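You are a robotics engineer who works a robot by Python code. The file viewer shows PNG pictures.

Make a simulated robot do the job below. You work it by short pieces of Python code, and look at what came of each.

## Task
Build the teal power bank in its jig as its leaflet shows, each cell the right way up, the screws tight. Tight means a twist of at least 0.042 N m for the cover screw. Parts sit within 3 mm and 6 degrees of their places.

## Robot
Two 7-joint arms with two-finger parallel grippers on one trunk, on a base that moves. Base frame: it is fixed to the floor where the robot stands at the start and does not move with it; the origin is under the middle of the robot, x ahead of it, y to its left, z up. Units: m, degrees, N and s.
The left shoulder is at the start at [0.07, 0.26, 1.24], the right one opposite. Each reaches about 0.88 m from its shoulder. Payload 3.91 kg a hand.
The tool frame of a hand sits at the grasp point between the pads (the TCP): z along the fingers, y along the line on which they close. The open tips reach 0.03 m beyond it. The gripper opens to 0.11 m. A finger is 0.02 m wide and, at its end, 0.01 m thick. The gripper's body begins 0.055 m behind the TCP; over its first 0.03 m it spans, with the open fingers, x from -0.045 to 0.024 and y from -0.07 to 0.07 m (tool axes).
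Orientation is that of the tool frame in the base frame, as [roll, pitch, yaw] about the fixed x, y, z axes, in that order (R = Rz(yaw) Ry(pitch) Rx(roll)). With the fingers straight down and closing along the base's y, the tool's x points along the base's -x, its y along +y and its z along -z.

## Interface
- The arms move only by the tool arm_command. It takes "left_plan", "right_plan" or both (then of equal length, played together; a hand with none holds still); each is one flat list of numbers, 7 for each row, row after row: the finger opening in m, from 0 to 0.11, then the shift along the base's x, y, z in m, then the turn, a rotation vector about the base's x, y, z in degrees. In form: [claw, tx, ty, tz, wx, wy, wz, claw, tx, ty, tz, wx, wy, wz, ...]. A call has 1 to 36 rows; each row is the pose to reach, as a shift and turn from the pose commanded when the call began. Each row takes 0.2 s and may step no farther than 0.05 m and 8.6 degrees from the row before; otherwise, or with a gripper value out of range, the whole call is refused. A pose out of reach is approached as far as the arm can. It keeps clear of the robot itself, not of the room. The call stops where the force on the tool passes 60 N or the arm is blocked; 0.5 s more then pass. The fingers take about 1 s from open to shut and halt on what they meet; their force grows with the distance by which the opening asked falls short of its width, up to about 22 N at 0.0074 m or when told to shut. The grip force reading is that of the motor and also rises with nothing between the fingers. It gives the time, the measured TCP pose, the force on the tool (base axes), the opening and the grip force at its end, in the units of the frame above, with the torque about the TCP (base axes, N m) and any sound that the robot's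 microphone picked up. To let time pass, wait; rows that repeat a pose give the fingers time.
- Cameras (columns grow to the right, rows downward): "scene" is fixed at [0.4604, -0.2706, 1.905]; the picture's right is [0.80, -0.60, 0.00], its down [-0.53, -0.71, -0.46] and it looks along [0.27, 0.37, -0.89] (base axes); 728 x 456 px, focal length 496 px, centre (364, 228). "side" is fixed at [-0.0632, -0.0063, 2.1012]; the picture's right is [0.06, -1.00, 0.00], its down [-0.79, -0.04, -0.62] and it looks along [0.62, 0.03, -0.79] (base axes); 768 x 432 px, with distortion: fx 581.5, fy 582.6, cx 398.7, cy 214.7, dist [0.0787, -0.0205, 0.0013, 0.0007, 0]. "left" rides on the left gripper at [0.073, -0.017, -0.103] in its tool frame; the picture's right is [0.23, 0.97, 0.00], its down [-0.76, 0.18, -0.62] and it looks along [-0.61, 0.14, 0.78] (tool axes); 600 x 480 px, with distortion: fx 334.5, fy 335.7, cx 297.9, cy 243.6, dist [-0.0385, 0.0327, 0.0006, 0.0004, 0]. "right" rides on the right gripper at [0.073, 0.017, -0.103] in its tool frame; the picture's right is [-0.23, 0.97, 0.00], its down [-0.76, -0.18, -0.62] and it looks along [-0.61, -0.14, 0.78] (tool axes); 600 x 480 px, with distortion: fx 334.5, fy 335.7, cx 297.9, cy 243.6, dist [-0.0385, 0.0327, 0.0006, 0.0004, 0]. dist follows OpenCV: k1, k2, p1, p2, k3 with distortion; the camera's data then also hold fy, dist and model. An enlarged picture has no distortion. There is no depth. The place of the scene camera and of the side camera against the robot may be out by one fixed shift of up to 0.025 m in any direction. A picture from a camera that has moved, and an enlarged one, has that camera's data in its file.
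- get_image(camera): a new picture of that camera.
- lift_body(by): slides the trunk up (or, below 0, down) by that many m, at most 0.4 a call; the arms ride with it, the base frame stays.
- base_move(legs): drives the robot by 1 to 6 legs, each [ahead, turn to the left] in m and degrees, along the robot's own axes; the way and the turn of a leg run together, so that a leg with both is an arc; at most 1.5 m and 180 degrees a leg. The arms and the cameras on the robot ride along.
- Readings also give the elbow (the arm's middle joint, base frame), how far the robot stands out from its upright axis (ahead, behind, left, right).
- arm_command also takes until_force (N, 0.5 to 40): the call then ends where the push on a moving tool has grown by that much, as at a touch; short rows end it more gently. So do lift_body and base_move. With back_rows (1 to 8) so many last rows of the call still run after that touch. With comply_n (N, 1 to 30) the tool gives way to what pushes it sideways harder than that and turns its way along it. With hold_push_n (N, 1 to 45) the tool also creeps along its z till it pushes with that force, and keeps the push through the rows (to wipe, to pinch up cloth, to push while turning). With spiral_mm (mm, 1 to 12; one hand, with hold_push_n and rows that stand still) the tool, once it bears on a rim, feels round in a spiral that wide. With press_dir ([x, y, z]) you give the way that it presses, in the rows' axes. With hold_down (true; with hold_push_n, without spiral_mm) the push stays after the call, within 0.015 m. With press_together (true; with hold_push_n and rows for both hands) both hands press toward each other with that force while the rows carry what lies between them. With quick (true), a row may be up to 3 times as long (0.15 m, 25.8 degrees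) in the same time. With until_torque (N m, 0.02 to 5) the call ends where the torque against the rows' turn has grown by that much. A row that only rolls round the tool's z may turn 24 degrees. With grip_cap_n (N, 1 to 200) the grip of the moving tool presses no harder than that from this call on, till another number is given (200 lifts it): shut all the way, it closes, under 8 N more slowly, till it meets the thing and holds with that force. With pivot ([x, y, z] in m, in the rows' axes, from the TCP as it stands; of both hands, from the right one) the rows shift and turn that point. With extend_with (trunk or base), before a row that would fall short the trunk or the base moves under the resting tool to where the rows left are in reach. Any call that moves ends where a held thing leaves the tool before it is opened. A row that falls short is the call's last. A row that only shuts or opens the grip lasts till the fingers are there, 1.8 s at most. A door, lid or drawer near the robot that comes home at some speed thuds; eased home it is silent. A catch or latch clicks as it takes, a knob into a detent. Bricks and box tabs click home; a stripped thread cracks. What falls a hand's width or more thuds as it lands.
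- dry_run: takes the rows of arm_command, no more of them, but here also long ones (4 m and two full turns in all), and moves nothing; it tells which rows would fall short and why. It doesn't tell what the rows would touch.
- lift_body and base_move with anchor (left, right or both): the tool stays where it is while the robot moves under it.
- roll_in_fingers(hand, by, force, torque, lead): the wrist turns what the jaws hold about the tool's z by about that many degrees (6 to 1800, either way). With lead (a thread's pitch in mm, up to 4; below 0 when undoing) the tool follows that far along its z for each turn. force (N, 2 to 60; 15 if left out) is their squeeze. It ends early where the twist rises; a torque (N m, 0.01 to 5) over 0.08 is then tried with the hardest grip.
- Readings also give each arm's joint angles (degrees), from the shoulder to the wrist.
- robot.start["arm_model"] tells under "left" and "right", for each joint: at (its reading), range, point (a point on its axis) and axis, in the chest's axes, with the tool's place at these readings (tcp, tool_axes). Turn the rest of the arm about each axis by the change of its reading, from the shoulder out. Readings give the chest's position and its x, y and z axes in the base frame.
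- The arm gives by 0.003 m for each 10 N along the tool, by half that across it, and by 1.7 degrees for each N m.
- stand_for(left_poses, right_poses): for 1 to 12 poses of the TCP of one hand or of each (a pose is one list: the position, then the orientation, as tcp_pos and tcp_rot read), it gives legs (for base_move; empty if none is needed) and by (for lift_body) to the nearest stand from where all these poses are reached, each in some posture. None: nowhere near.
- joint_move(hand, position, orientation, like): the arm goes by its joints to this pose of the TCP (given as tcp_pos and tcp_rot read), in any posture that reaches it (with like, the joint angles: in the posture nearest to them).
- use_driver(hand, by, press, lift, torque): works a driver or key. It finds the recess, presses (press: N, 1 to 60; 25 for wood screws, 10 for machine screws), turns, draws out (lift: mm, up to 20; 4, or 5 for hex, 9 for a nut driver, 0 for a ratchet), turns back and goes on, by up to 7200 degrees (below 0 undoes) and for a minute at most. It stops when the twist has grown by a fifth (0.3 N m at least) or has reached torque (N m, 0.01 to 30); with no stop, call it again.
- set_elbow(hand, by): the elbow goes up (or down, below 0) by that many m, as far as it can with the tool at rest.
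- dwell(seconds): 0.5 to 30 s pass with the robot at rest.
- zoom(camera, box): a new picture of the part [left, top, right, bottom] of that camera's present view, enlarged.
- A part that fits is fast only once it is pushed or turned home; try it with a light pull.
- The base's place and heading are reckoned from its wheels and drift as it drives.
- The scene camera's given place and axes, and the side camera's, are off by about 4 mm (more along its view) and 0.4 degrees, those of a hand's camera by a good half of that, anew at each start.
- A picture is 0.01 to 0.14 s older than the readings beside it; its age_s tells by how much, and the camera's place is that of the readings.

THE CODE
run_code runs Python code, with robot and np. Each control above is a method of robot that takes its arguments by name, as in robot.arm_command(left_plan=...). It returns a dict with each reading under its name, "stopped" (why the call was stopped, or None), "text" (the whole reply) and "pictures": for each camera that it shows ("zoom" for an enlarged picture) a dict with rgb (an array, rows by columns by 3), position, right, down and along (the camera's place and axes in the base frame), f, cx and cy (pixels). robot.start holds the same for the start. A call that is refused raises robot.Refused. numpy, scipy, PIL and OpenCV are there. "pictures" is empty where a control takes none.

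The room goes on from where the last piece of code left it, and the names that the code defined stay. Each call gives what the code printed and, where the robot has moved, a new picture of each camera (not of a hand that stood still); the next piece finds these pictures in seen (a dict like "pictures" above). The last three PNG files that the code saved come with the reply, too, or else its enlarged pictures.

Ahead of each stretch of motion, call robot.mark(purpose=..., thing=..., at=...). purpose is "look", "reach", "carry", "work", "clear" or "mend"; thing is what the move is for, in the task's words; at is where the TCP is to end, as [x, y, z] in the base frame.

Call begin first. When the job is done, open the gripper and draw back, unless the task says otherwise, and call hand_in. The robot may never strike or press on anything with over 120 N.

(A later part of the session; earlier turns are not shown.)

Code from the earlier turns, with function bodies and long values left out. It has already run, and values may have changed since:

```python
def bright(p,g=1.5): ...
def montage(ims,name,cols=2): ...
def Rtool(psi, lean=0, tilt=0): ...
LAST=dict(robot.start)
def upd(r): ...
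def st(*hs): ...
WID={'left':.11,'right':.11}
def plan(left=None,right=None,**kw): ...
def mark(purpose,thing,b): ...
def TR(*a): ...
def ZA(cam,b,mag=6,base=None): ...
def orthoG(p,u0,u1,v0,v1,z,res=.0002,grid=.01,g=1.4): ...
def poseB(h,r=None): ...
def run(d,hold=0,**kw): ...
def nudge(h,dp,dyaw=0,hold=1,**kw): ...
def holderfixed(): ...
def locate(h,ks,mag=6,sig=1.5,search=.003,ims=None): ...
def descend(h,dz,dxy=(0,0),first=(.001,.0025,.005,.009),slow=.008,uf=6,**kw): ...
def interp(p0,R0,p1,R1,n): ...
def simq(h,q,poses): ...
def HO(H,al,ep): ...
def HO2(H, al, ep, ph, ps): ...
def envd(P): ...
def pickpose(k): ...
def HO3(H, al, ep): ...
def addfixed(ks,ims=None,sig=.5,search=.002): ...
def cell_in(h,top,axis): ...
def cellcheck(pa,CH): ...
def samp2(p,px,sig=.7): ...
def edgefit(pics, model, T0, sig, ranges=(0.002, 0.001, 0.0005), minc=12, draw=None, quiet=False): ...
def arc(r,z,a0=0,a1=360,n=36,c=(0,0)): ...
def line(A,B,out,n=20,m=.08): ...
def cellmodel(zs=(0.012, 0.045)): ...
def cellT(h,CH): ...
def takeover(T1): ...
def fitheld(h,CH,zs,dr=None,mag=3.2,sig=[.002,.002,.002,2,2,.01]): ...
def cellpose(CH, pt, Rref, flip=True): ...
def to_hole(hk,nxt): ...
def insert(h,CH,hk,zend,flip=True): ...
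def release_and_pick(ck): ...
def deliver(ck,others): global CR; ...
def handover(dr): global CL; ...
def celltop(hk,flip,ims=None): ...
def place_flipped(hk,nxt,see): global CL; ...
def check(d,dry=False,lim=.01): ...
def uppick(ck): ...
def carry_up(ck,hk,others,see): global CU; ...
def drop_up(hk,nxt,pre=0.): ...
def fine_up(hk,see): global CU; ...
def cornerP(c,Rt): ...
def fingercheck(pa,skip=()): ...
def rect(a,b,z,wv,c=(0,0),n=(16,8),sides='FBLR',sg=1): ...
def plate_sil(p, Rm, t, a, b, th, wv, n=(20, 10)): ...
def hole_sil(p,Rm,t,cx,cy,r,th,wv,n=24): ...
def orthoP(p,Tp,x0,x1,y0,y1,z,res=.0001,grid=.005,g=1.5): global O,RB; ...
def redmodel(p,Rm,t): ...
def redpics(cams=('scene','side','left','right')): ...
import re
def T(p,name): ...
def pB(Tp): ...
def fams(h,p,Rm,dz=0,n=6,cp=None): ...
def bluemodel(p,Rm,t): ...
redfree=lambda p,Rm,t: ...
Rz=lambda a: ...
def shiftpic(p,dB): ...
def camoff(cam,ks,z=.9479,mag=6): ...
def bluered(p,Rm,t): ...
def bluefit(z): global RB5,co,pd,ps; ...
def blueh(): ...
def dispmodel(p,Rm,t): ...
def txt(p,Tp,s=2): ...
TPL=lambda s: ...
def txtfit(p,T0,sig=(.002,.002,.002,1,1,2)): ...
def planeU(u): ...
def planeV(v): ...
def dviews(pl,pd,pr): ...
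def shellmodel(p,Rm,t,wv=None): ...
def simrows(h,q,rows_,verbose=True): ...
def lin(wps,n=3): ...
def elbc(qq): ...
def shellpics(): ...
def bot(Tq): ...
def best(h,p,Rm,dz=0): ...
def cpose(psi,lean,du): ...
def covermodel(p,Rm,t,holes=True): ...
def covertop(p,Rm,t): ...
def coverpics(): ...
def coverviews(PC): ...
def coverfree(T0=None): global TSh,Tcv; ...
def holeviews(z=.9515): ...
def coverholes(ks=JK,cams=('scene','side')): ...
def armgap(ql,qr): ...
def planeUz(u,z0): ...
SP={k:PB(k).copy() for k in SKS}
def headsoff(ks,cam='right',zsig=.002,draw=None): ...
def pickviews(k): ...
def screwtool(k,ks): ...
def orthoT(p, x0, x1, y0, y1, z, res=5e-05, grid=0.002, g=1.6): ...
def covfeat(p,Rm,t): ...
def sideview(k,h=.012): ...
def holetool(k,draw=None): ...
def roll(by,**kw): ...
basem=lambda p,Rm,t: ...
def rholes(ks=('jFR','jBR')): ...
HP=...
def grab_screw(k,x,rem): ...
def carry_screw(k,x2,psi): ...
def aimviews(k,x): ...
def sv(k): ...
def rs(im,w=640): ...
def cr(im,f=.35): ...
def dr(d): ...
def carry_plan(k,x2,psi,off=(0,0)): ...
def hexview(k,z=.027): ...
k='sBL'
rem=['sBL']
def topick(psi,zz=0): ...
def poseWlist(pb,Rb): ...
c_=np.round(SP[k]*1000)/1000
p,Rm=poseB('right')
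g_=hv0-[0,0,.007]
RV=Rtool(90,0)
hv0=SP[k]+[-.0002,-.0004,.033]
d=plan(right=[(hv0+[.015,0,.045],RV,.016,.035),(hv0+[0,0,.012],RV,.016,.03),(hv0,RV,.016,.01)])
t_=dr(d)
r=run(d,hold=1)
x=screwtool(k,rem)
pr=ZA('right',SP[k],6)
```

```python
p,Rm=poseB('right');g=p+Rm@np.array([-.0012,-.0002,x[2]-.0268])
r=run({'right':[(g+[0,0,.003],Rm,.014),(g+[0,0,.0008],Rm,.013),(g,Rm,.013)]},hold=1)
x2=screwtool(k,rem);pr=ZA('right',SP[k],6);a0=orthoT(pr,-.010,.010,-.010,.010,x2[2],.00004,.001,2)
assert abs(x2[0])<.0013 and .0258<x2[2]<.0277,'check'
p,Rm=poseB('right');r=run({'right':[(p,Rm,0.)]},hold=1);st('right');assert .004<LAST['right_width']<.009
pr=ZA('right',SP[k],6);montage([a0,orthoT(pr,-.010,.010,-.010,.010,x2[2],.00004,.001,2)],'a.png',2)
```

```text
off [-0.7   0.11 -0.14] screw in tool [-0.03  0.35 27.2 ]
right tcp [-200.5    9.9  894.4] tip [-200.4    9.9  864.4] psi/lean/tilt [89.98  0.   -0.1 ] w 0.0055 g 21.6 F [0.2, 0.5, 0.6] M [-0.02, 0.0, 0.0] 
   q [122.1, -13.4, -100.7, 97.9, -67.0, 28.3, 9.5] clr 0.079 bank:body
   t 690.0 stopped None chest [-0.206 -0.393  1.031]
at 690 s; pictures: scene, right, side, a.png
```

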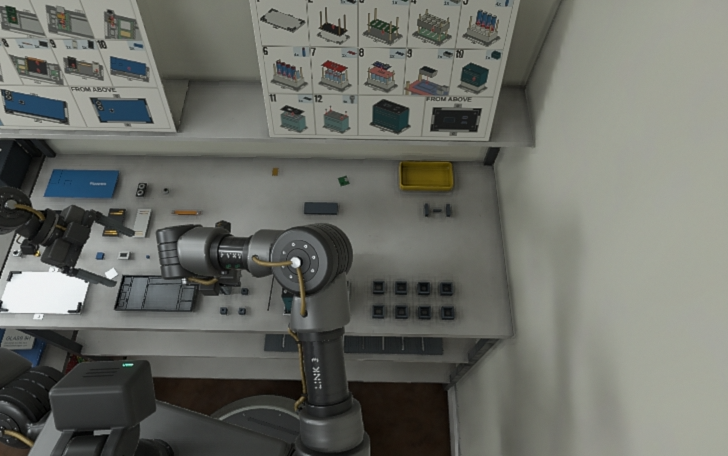

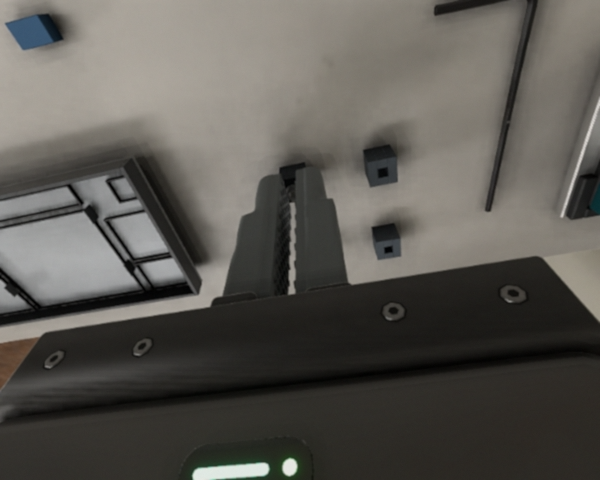

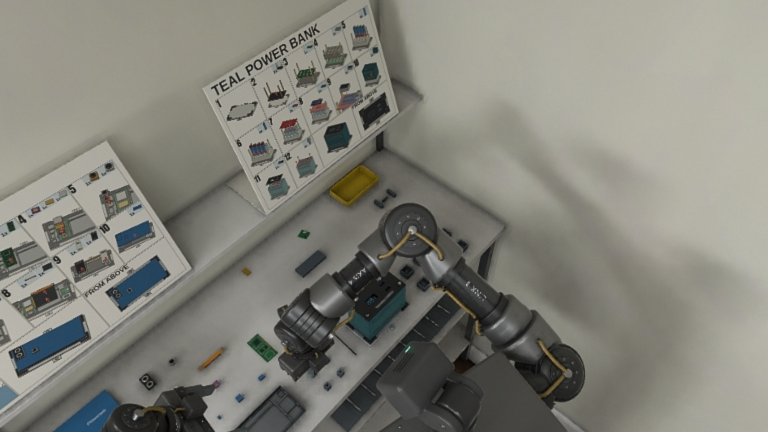

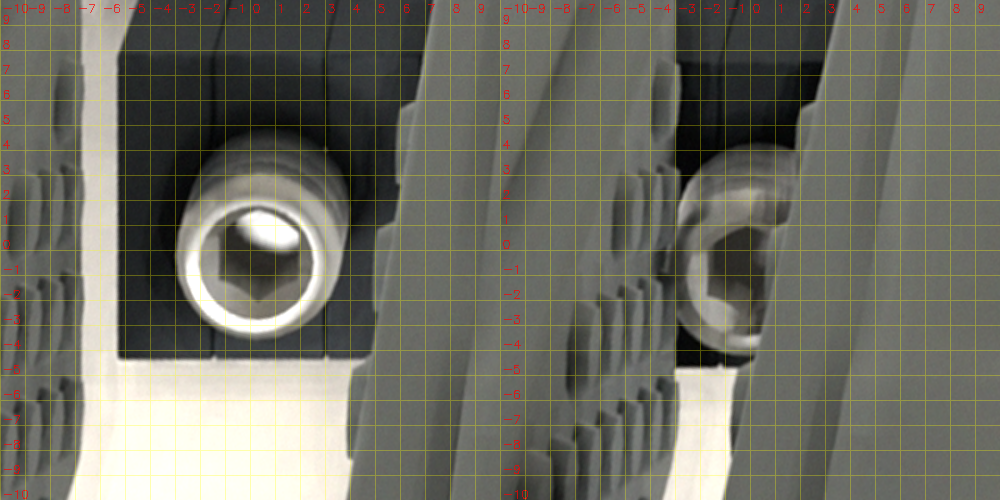

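```python
def carry_plan2(k,x2,psi,off=(0,0)):
    Rt=Rtool(psi,0);p,Rm=poseB('right');tg=HP[k]+[off[0]*1e-3,off[1]*1e-3,x2[2]+.0117+.004]-Rt@[x2[0],0,0]
    f=lambda a:Rtool(90+(psi-90)*a,0)
    d=plan(right=[(p+[0,0,.012],Rm,0.,.006),(p+[.015,0,.06],f(.2),0.,.03),(np.array([-.115,(p[1]+tg[1])/2,1.008]),f(.62),0.,.035),(tg+[-.008,0,.016],Rt,0.,.04),(tg+[0,0,.008],Rt,0.,.015),(tg,Rt,0.,.006)])
    return d,tg
d,tg=carry_plan2('jBL',x2,180,(-1.3,-.3));t_=dr(d);print(t_);assert 'every row' in t_;check(d,dry=False,lim=.015)
mark('carry','cover screw',tg-[0,0,.009])
r=run(d,hold=1);st('right');print([l for l in r['text'].split('\n') if 'reach' in l])
x=holetool('jBL');montage(aimviews('jBL',x),'a.png',3)
```

```text
every row is in reach
sim right 19 rows, worst (0.08, 'bank:body', 0) end q [ 140.    5. -114.  106.  -57.   43.  -92.] unreached []
arms (0.152, 'body', 'j6', 0)
right tcp [-52.9  21.5 994.2] tip [-52.9  21.5 964.2] psi/lean/tilt [179.98   0.1    0.1 ] w 0.0055 g 22.1 F [0.3, -0.2, 0.0] M [-0.06, 0.0, 0.01] 
   q [140.3, 5.6, -114.6, 106.4, -56.5, 42.9, -91.9] clr 0.095 bank:body
   t 694.4 stopped None chest [-0.206 -0.393  1.031]
[]
cover [ -0.76   1.26 952.76] rpy [-0.02 -0.   -0.09] hole in tool [ 0.86  1.97 41.44]
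at 694 s; pictures: scene, right, side, a.png
```

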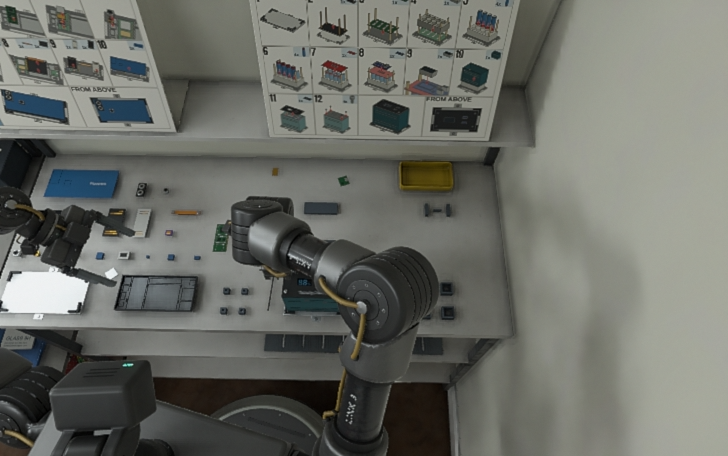

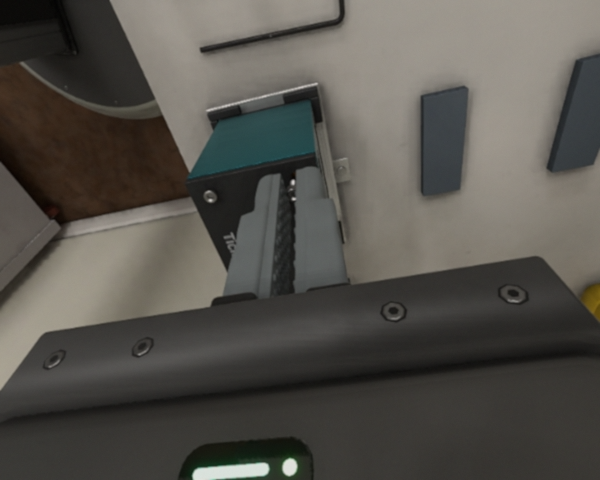

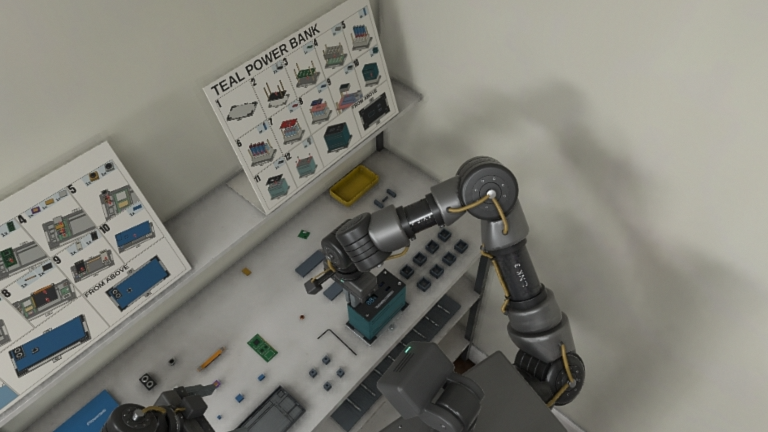

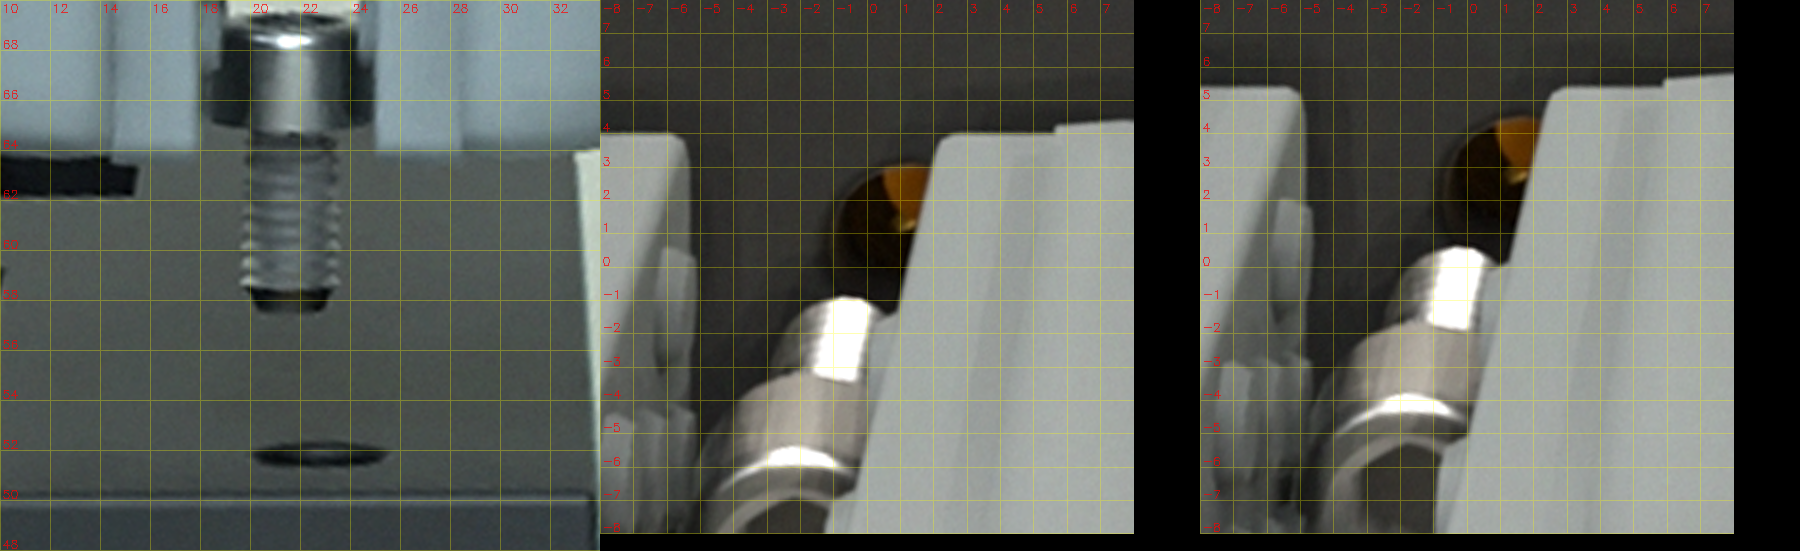

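```python
montage([bright(ZA('side',HP['jBL']+[0,0,.005],30),1.8),bright(ZA('scene',HP['jBL']+[0,0,.005],30),1.8)],'a.png',2)
pr=ZA('right',HP['jBL']+[0,-.02,0],2.5);montage([orthoT(pr,-.02,.02,-.06,.02,z,.0001,.002,2) for z in(.0415,.043)],'b.png',2)
```

```text
at 694 s; pictures: a.png, b.png
```

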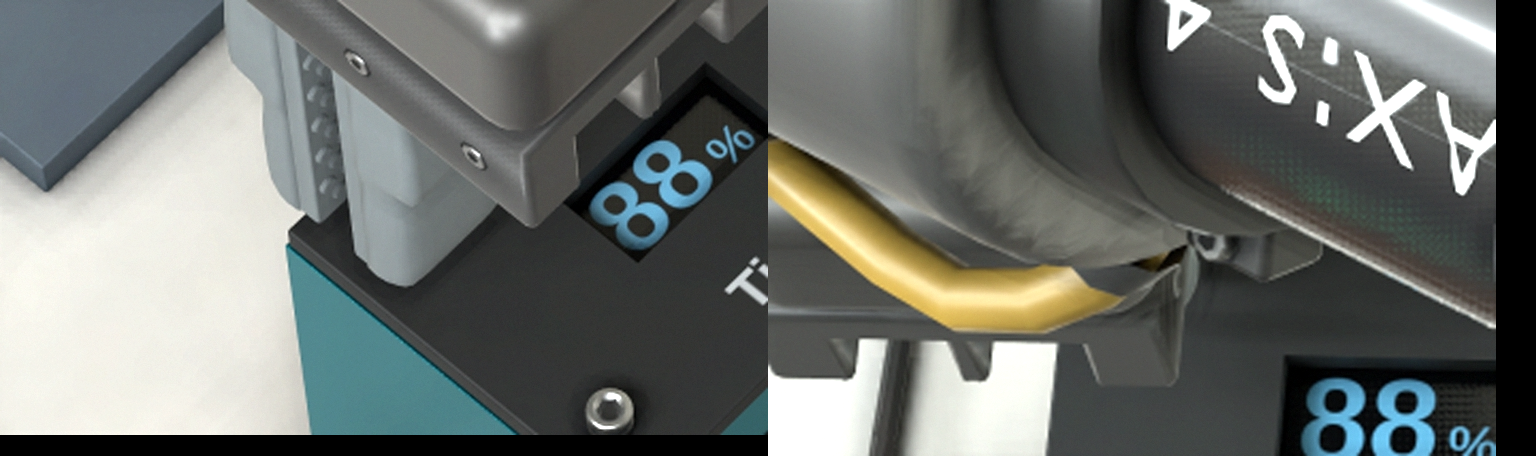

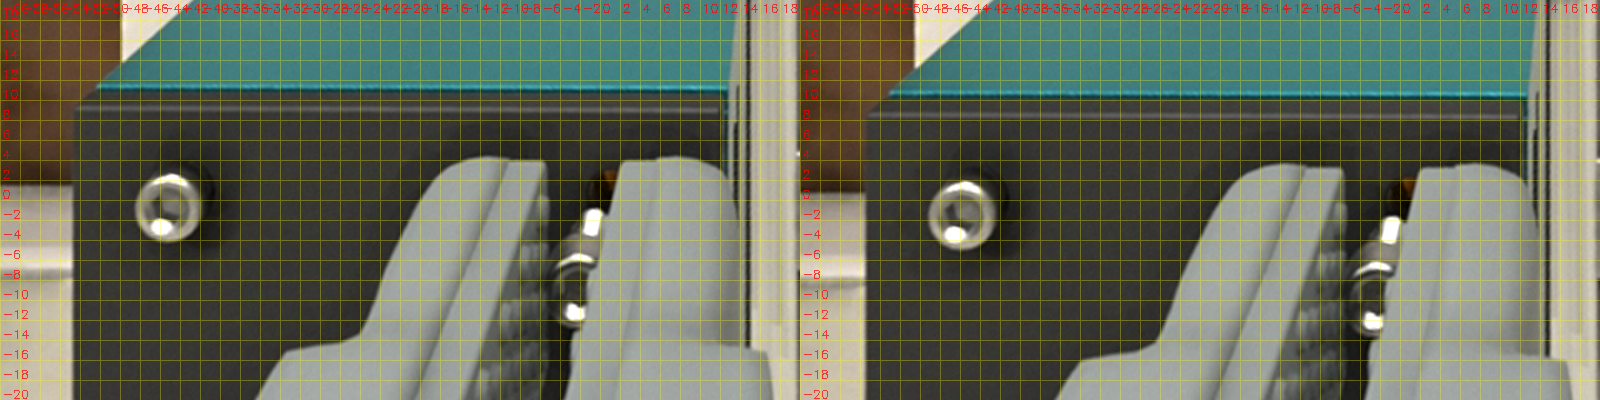

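```python
p0_,_=poseB('right')
r=descend('right',.0122,(0,1.1),first=(.001,.003,.0048,.0063,.0078,.009,.010,.011),uf=3);st('right')
print('went',np.round((poseB('right')[0]-p0_)*1e3,2))
x=holetool('jBL');montage(aimviews('jBL',x),'a.png',3)
```

```text
STOPPED: stopped in row 9 (right hand): the force on the tool changed by as much as was asked; the commanded pose now l
right tcp [-52.   22.7 982.9] tip [-51.9  22.6 952.9] psi/lean/tilt [179.98   0.1    0.1 ] w 0.0055 g 21.9 F [-0.3, -0.9, 0.1] M [0.01, 0.01, 0.05] 
   q [139.2, 5.4, -114.7, 106.9, -56.2, 41.4, -91.4] clr 0.085 bank:body
   t 696.7 stopped stopped in row 9 (right hand): the force on the tool changed by as much as was asked; the commanded pose now lies on the row's line, as far along as the tool got chest [-0.206 -0.393  1.031]
went [  0.96   1.18 -11.33]
cover [ -0.09   0.1  949.87] rpy [-0.04  0.06 -0.19] hole in tool [ 1.88 -0.49 33.  ]
at 697 s; pictures: scene, right, side, a.png
```

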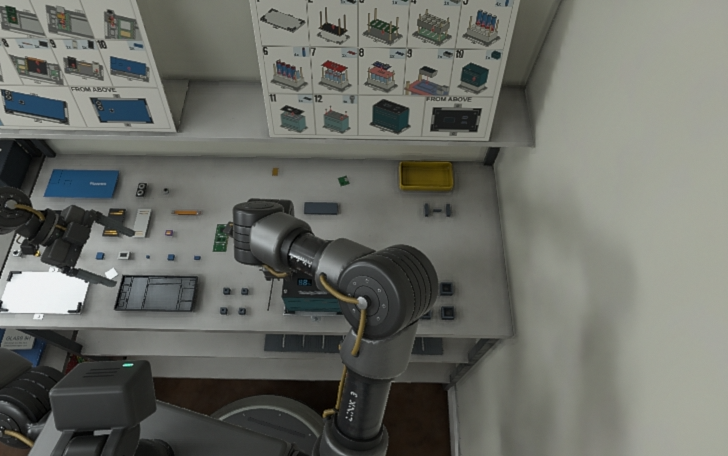

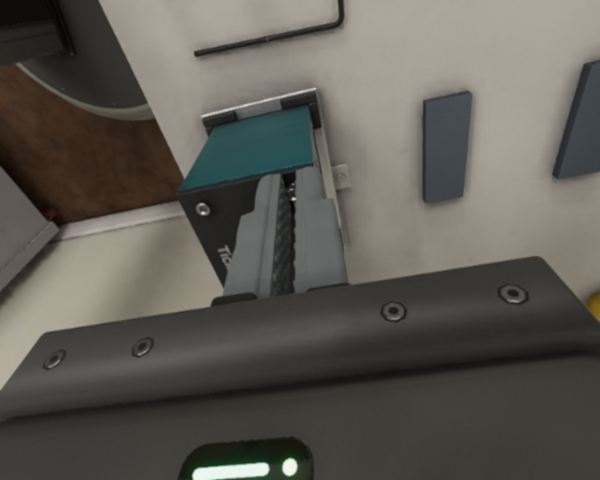

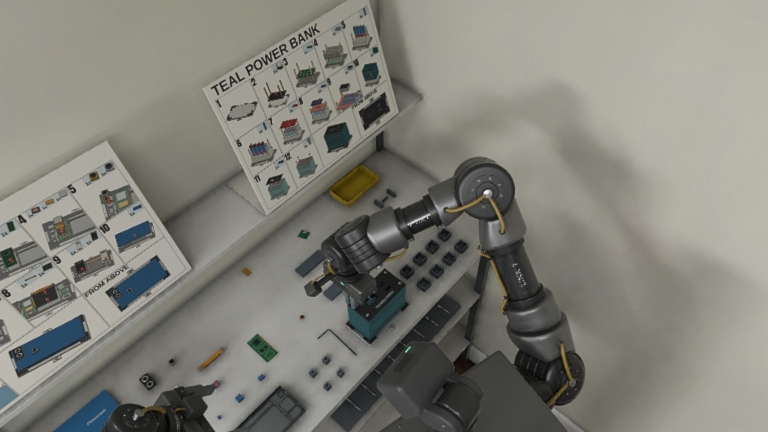

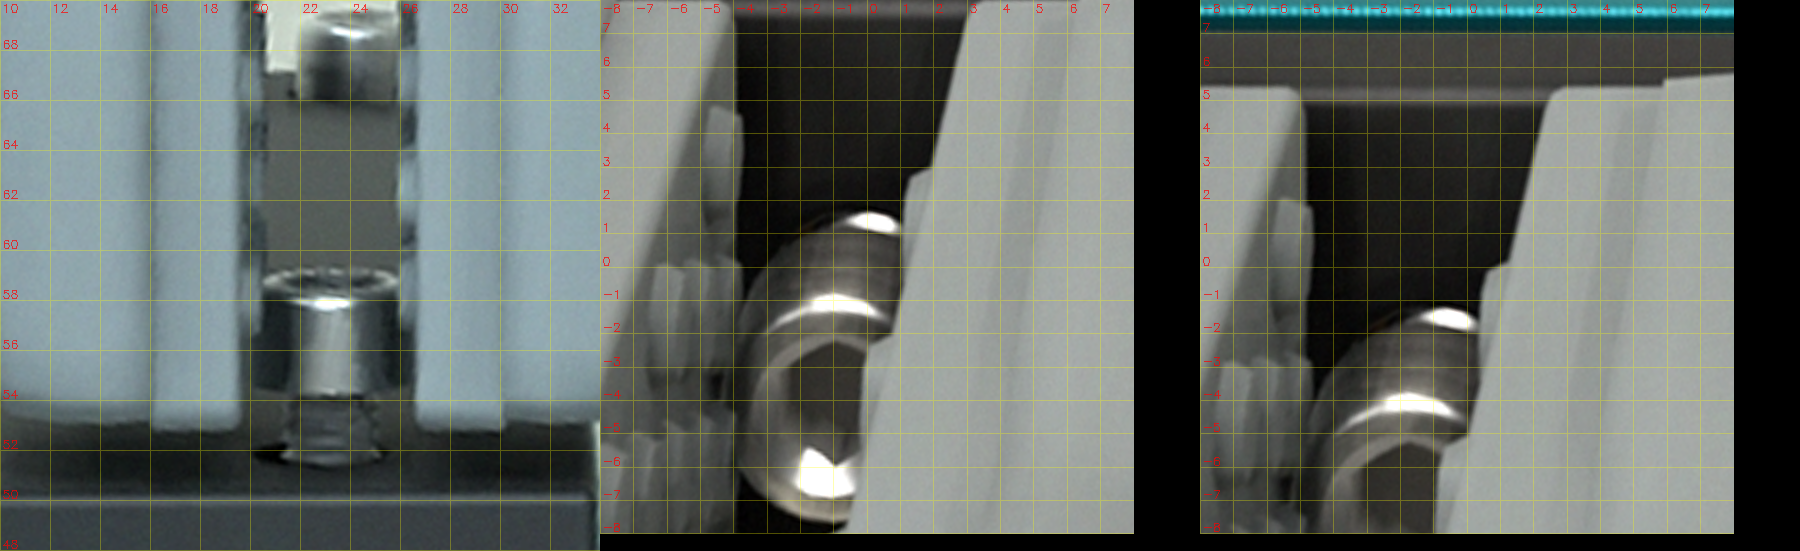

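```python
mark('work','cover screw',HP['jBL']+[0,0,.031])
r=roll(1800,force=22,torque=.06,lead=.17)
sv('jBL');done=['jFL','jBR','jFR','jBL'];x=holetool('jBL')
```

```text
['time: 760.8', 'fingers rolled: 1330.0', 'strokes: 8']
right tcp [-53.   22.8 981.4] tip [-52.9  22.7 951.4] psi/lean/tilt [-71.22  -0.3    0.1 ] w 0.0125 g 0.1 F [0.2, -0.2, -0.1] M [-0.02, -0.04, 0.01] 
   q [123.5, 7.8, -91.8, 103.5, -84.8, 33.2, 153.2] clr 0.083 bank:body
   t 760.8 stopped None chest [-0.206 -0.393  1.031]
cover [  0.84   0.3  951.08] rpy [-0.09  0.18 -0.04] hole in tool [ 0.56 -0.57 30.18]
at 761 s; pictures: scene, right, side, a.png
```

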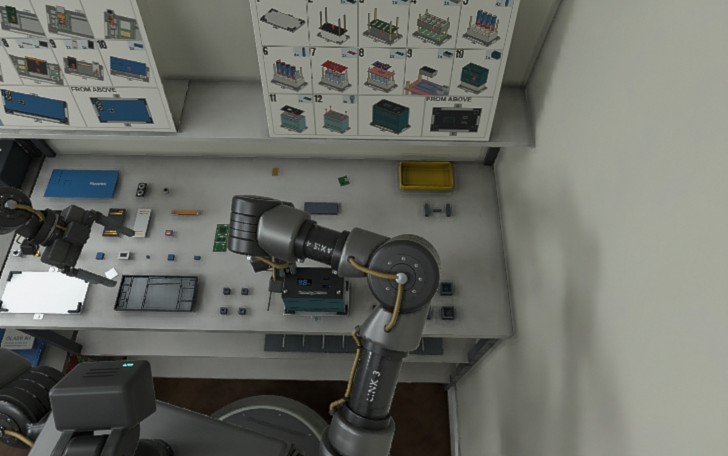

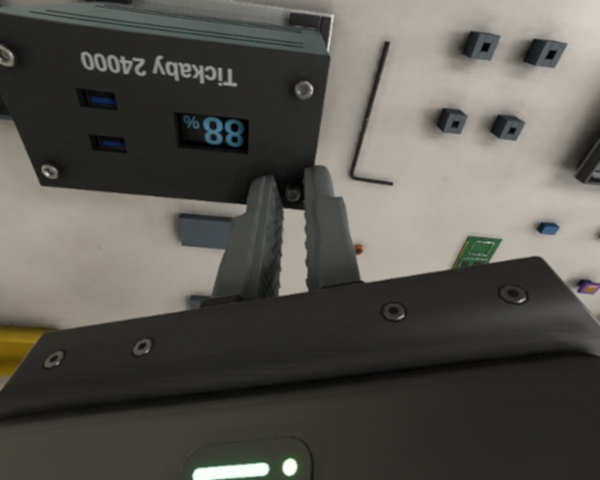

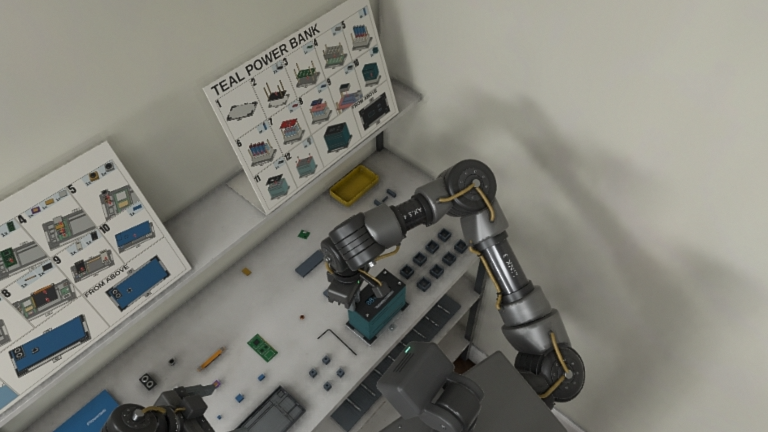

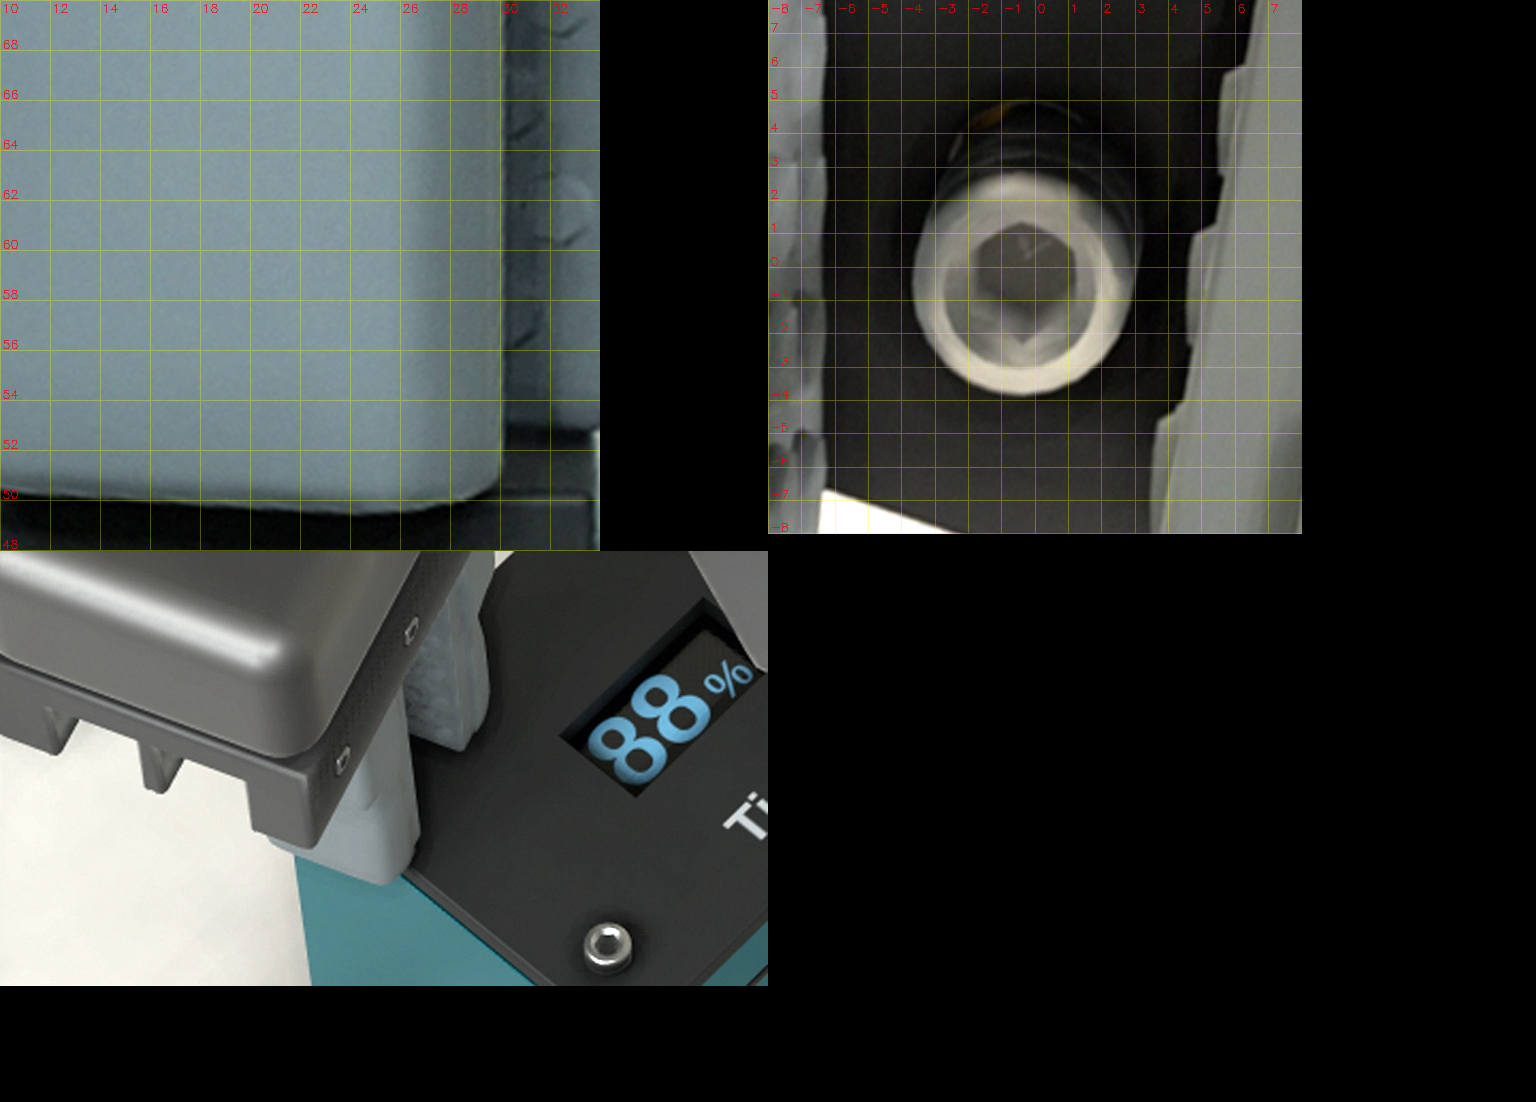

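```python
r=nudge('right',[0,0,.55],hold=0);x=holetool('jBL')
r=roll(640,force=25,torque=.06,lead=.25)
sv('jBL');x=holetool('jBL')
```

```text
cover [  0.08  -0.12 951.49] rpy [-0.1   0.15 -0.04] hole in tool [-0.52 -0.19 31.11]
['time: 794.7', 'fingers rolled: 337.0', 'strokes: 4', 'stopped: the twist at the wrist rose to the torque asked for']
right tcp [-54.3  23.6 981.2] tip [-54.3  23.3 951.2] psi/lean/tilt [-59.52  -0.6   -0.2 ] w 0.0125 g 0.0 F [-0.7, 0.8, 1.0] M [0.02, 0.0, 0.04] 
   q [123.4, 7.6, -92.1, 103.0, -84.7, 33.3, 141.0] clr 0.082 bank:body
   t 794.7 stopped the twist at the wrist rose to the torque asked for chest [-0.206 -0.393  1.031]
cover [ -0.18  -0.04 950.98] rpy [-0.08  0.15 -0.13] hole in tool [ 1.64 -0.35 30.13]
at 795 s; pictures: scene, right, side, a.png
```

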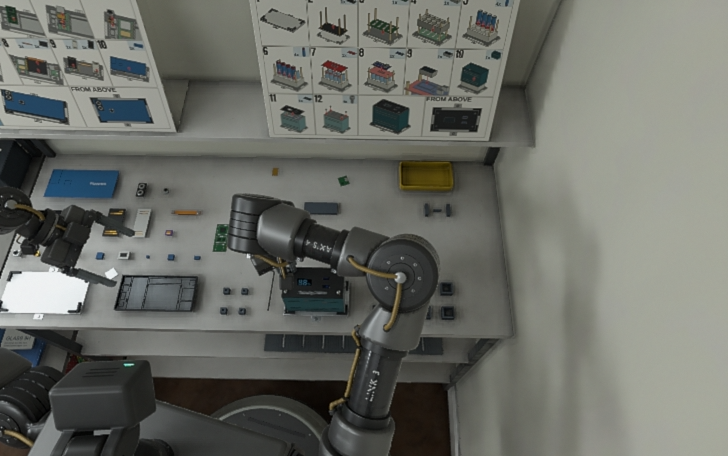

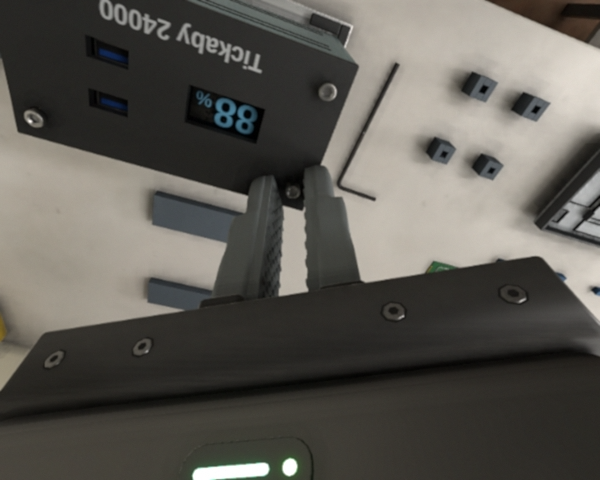

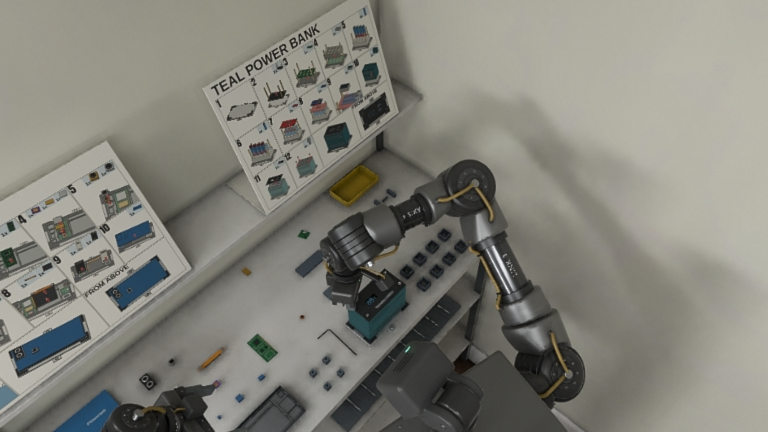

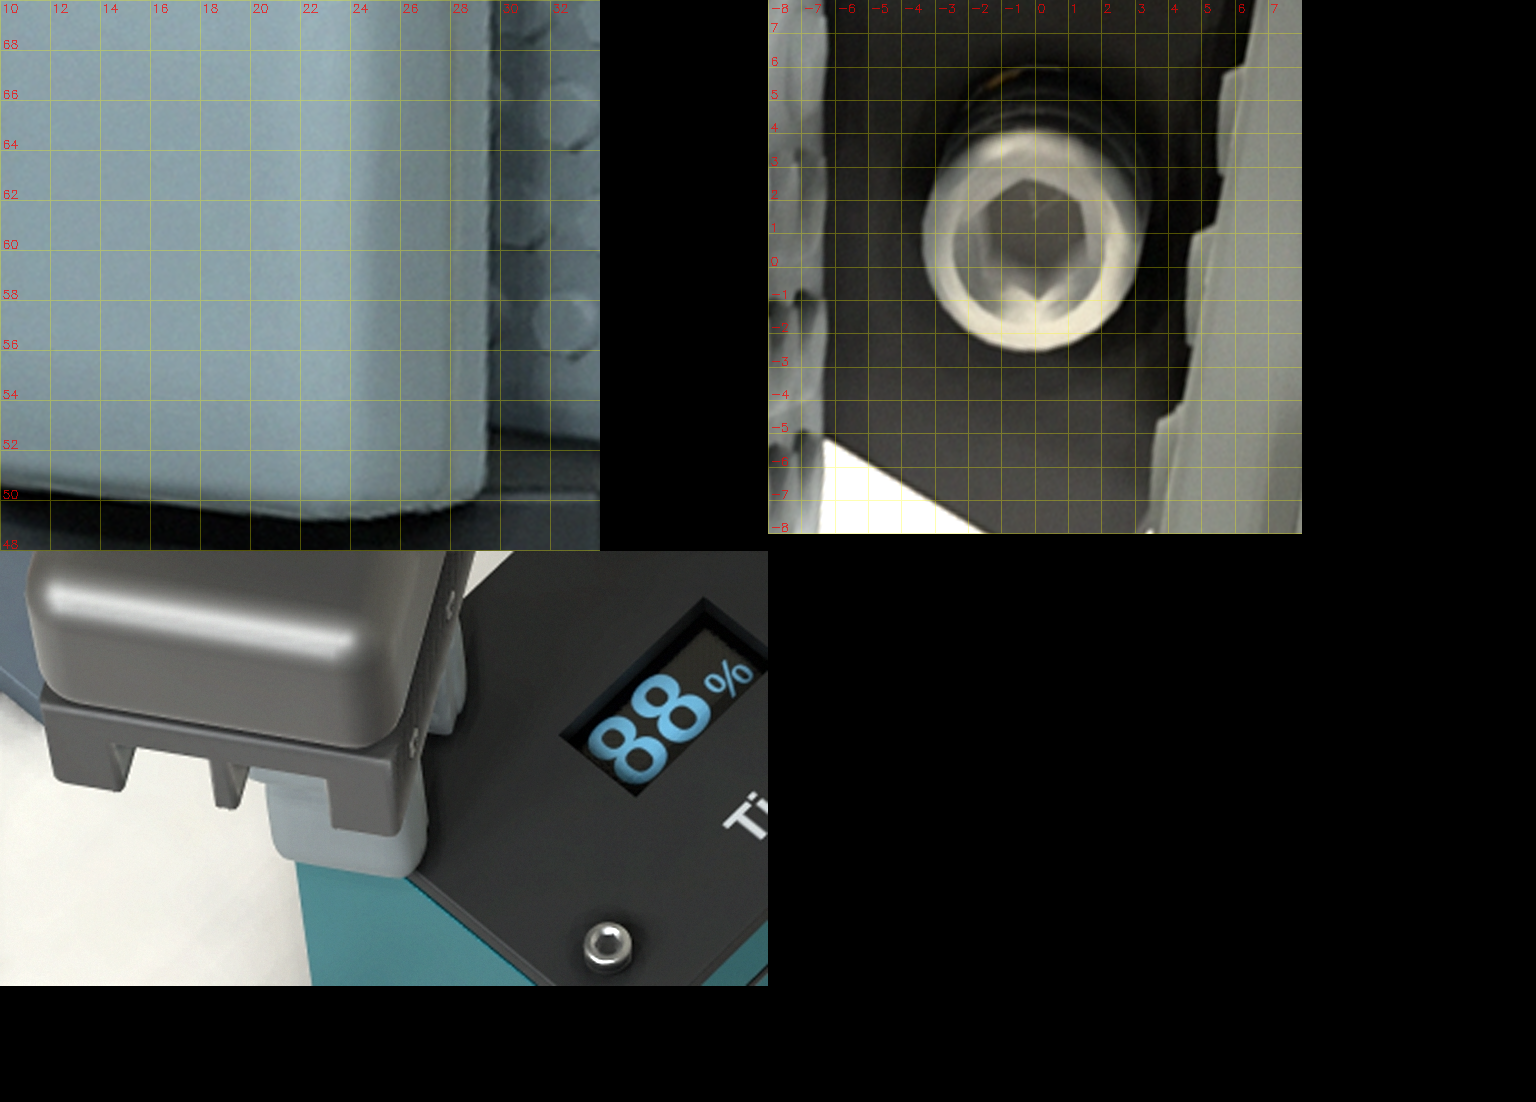

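```python
p,Rm=poseB('right')
r=run({'right':[(p+Rm@[.0005,0,-.0009],Rm,WID['right'])]},hold=0);st('right');x=holetool('jBL')
h0=hexview('jBL');s0=sideview('jBL')
assert 30.7<x[2]*1e3<31.7
r=roll(160,force=25,torque=.06,lead=.2);x=holetool('jBL')
h1=hexview('jBL');montage([h0,h1,sideview('jBL')],'a.png',3)
```

```text
right tcp [-54.2  22.8 982.5] tip [-54.1  22.5 952.5] psi/lean/tilt [-59.42  -0.6   -0.2 ] w 0.0125 g 0.0 F [0.6, -1.0, 0.6] M [0.0, 0.03, 0.0] 
   q [124.3, 7.7, -93.3, 103.4, -83.2, 33.9, 141.5] clr 0.082 bank:body
   t 795.3 stopped None chest [-0.206 -0.391  1.031]
cover [  0.1   -0.07 951.64] rpy [-0.12  0.17 -0.15] hole in tool [ 0.74 -1.03 31.16]
['time: 825.1', 'fingers rolled: 96.0', 'strokes: 4', 'stopped: the twist at the wrist rose to the torque asked for']
right tcp [-54.2  22.1 982.5] tip [-54.1  21.8 952.5] psi/lean/tilt [12.08 -0.   -0.6 ] w 0.012 g 0.0 F [0.7, -0.1, 0.9] M [-0.01, -0.02, 0.0] 
   q [123.6, 7.9, -92.3, 103.3, -84.5, 33.5, 69.5] clr 0.082 bank:body
   t 825.1 stopped the twist at the wrist rose to the torque asked for chest [-0.206 -0.391  1.031]
cover [ -1.08  -1.04 951.51] rpy [ 0.11 -0.17 -0.08] hole in tool [-0.12  0.76 31.12]
at 825 s; pictures: scene, right, side, a.png
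```

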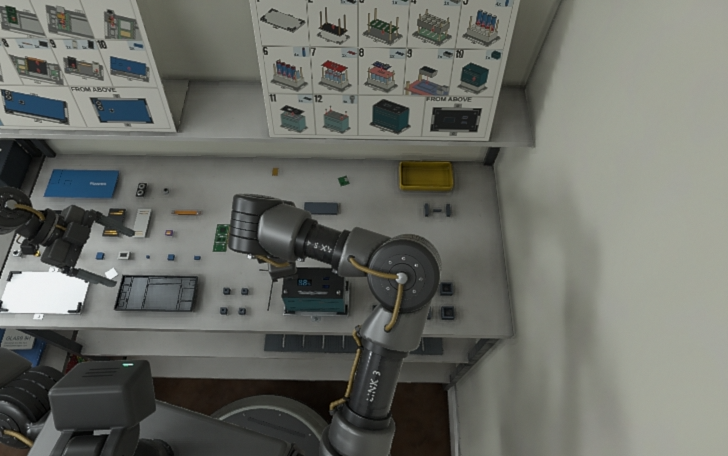

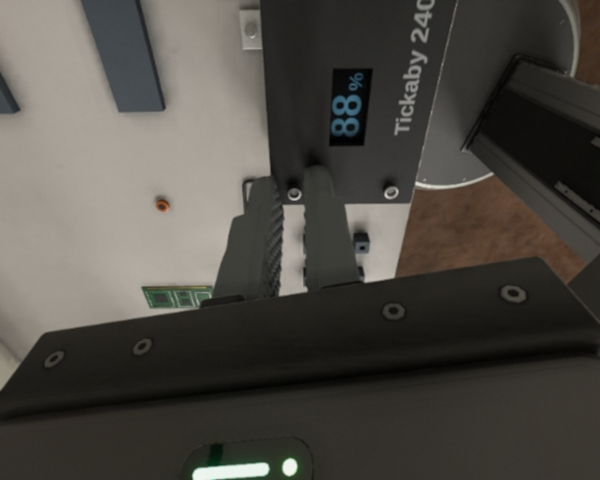

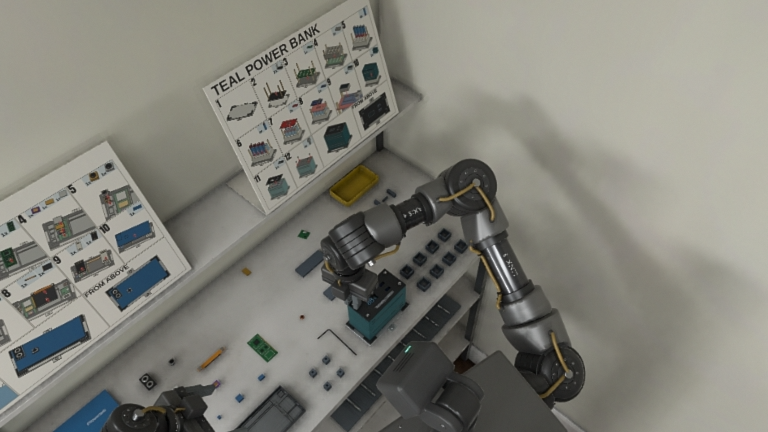

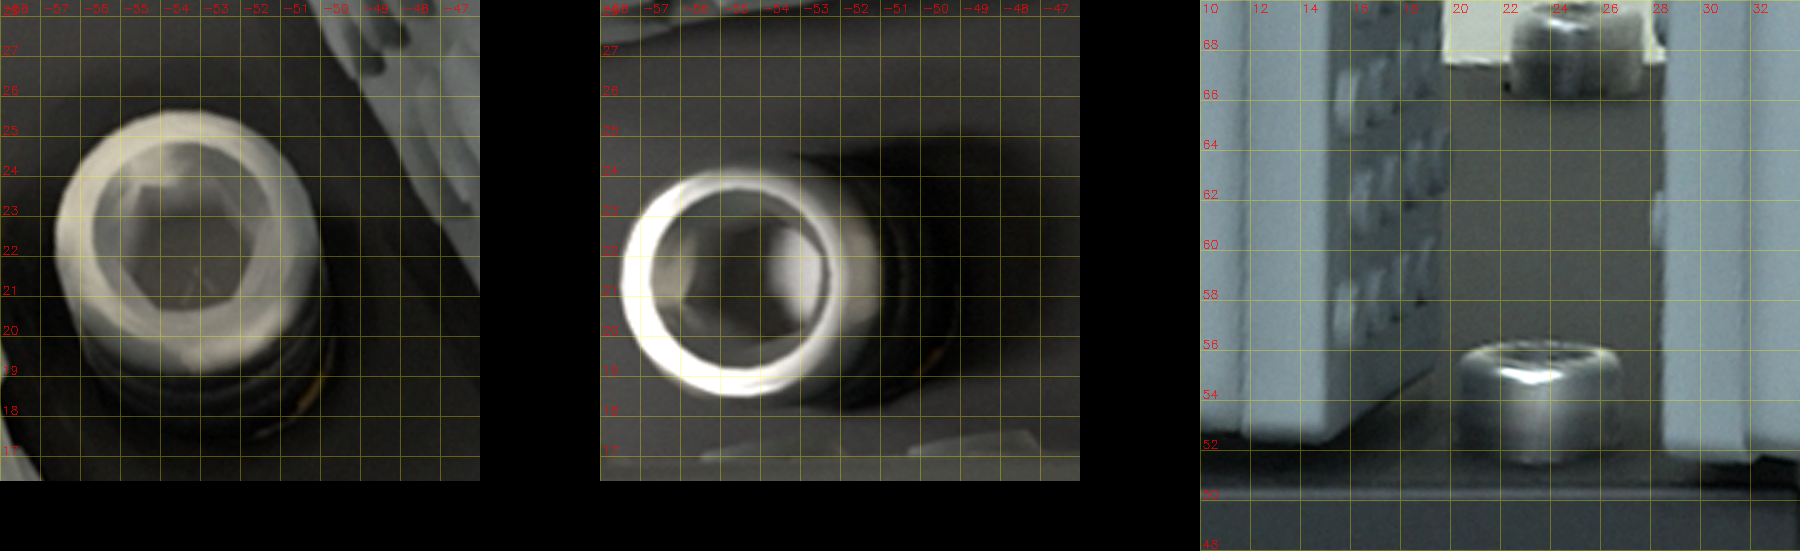

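```python
p,Rm=poseB('right');Rt=Rtool(5,0);tg=np.array([.0523,.0221,.9830]);mark('reach','cover screw',tg)
d=plan(right=[(p+[0,0,.009],Rm,.014,.008),(p+[.02,0,.016],Rtool(10,0),.015,.025),(tg+[-.015,0,.016],Rt,.015,.04),(tg+[0,0,.009],Rt,.015,.012),(tg,Rt,.015,.004)])
t_=dr(d);assert 'every row' in t_;check(d,dry=False,lim=.015)
r=run(d,hold=1);st('right');x=holetool('jBR');sv('jBR')
```

```text
sim right 9 rows, worst (0.083, 'bank:body', 8) end q [ 127.   21. -101.  108.  -82.   34.   66.] unreached []
arms (0.282, 'body', 'motor', 0)
right tcp [ 52.7  23.4 983. ] tip [ 52.7  23.4 953. ] psi/lean/tilt [4.98 0.   0.  ] w 0.015 g 0.2 F [-0.4, -0.6, 1.4] M [0.0, 0.01, 0.0] 
   q [135.0, 19.4, -113.4, 109.7, -69.0, 37.2, 68.7] clr 0.083 bank:body
   t 827.2 stopped None chest [-0.206 -0.391  1.031]
cover [  2.49   0.65 951.69] rpy [-0.01  0.03 -0.16] hole in tool [ 2.47  1.61 31.34]
at 827 s; pictures: scene, right, side, a.png
```

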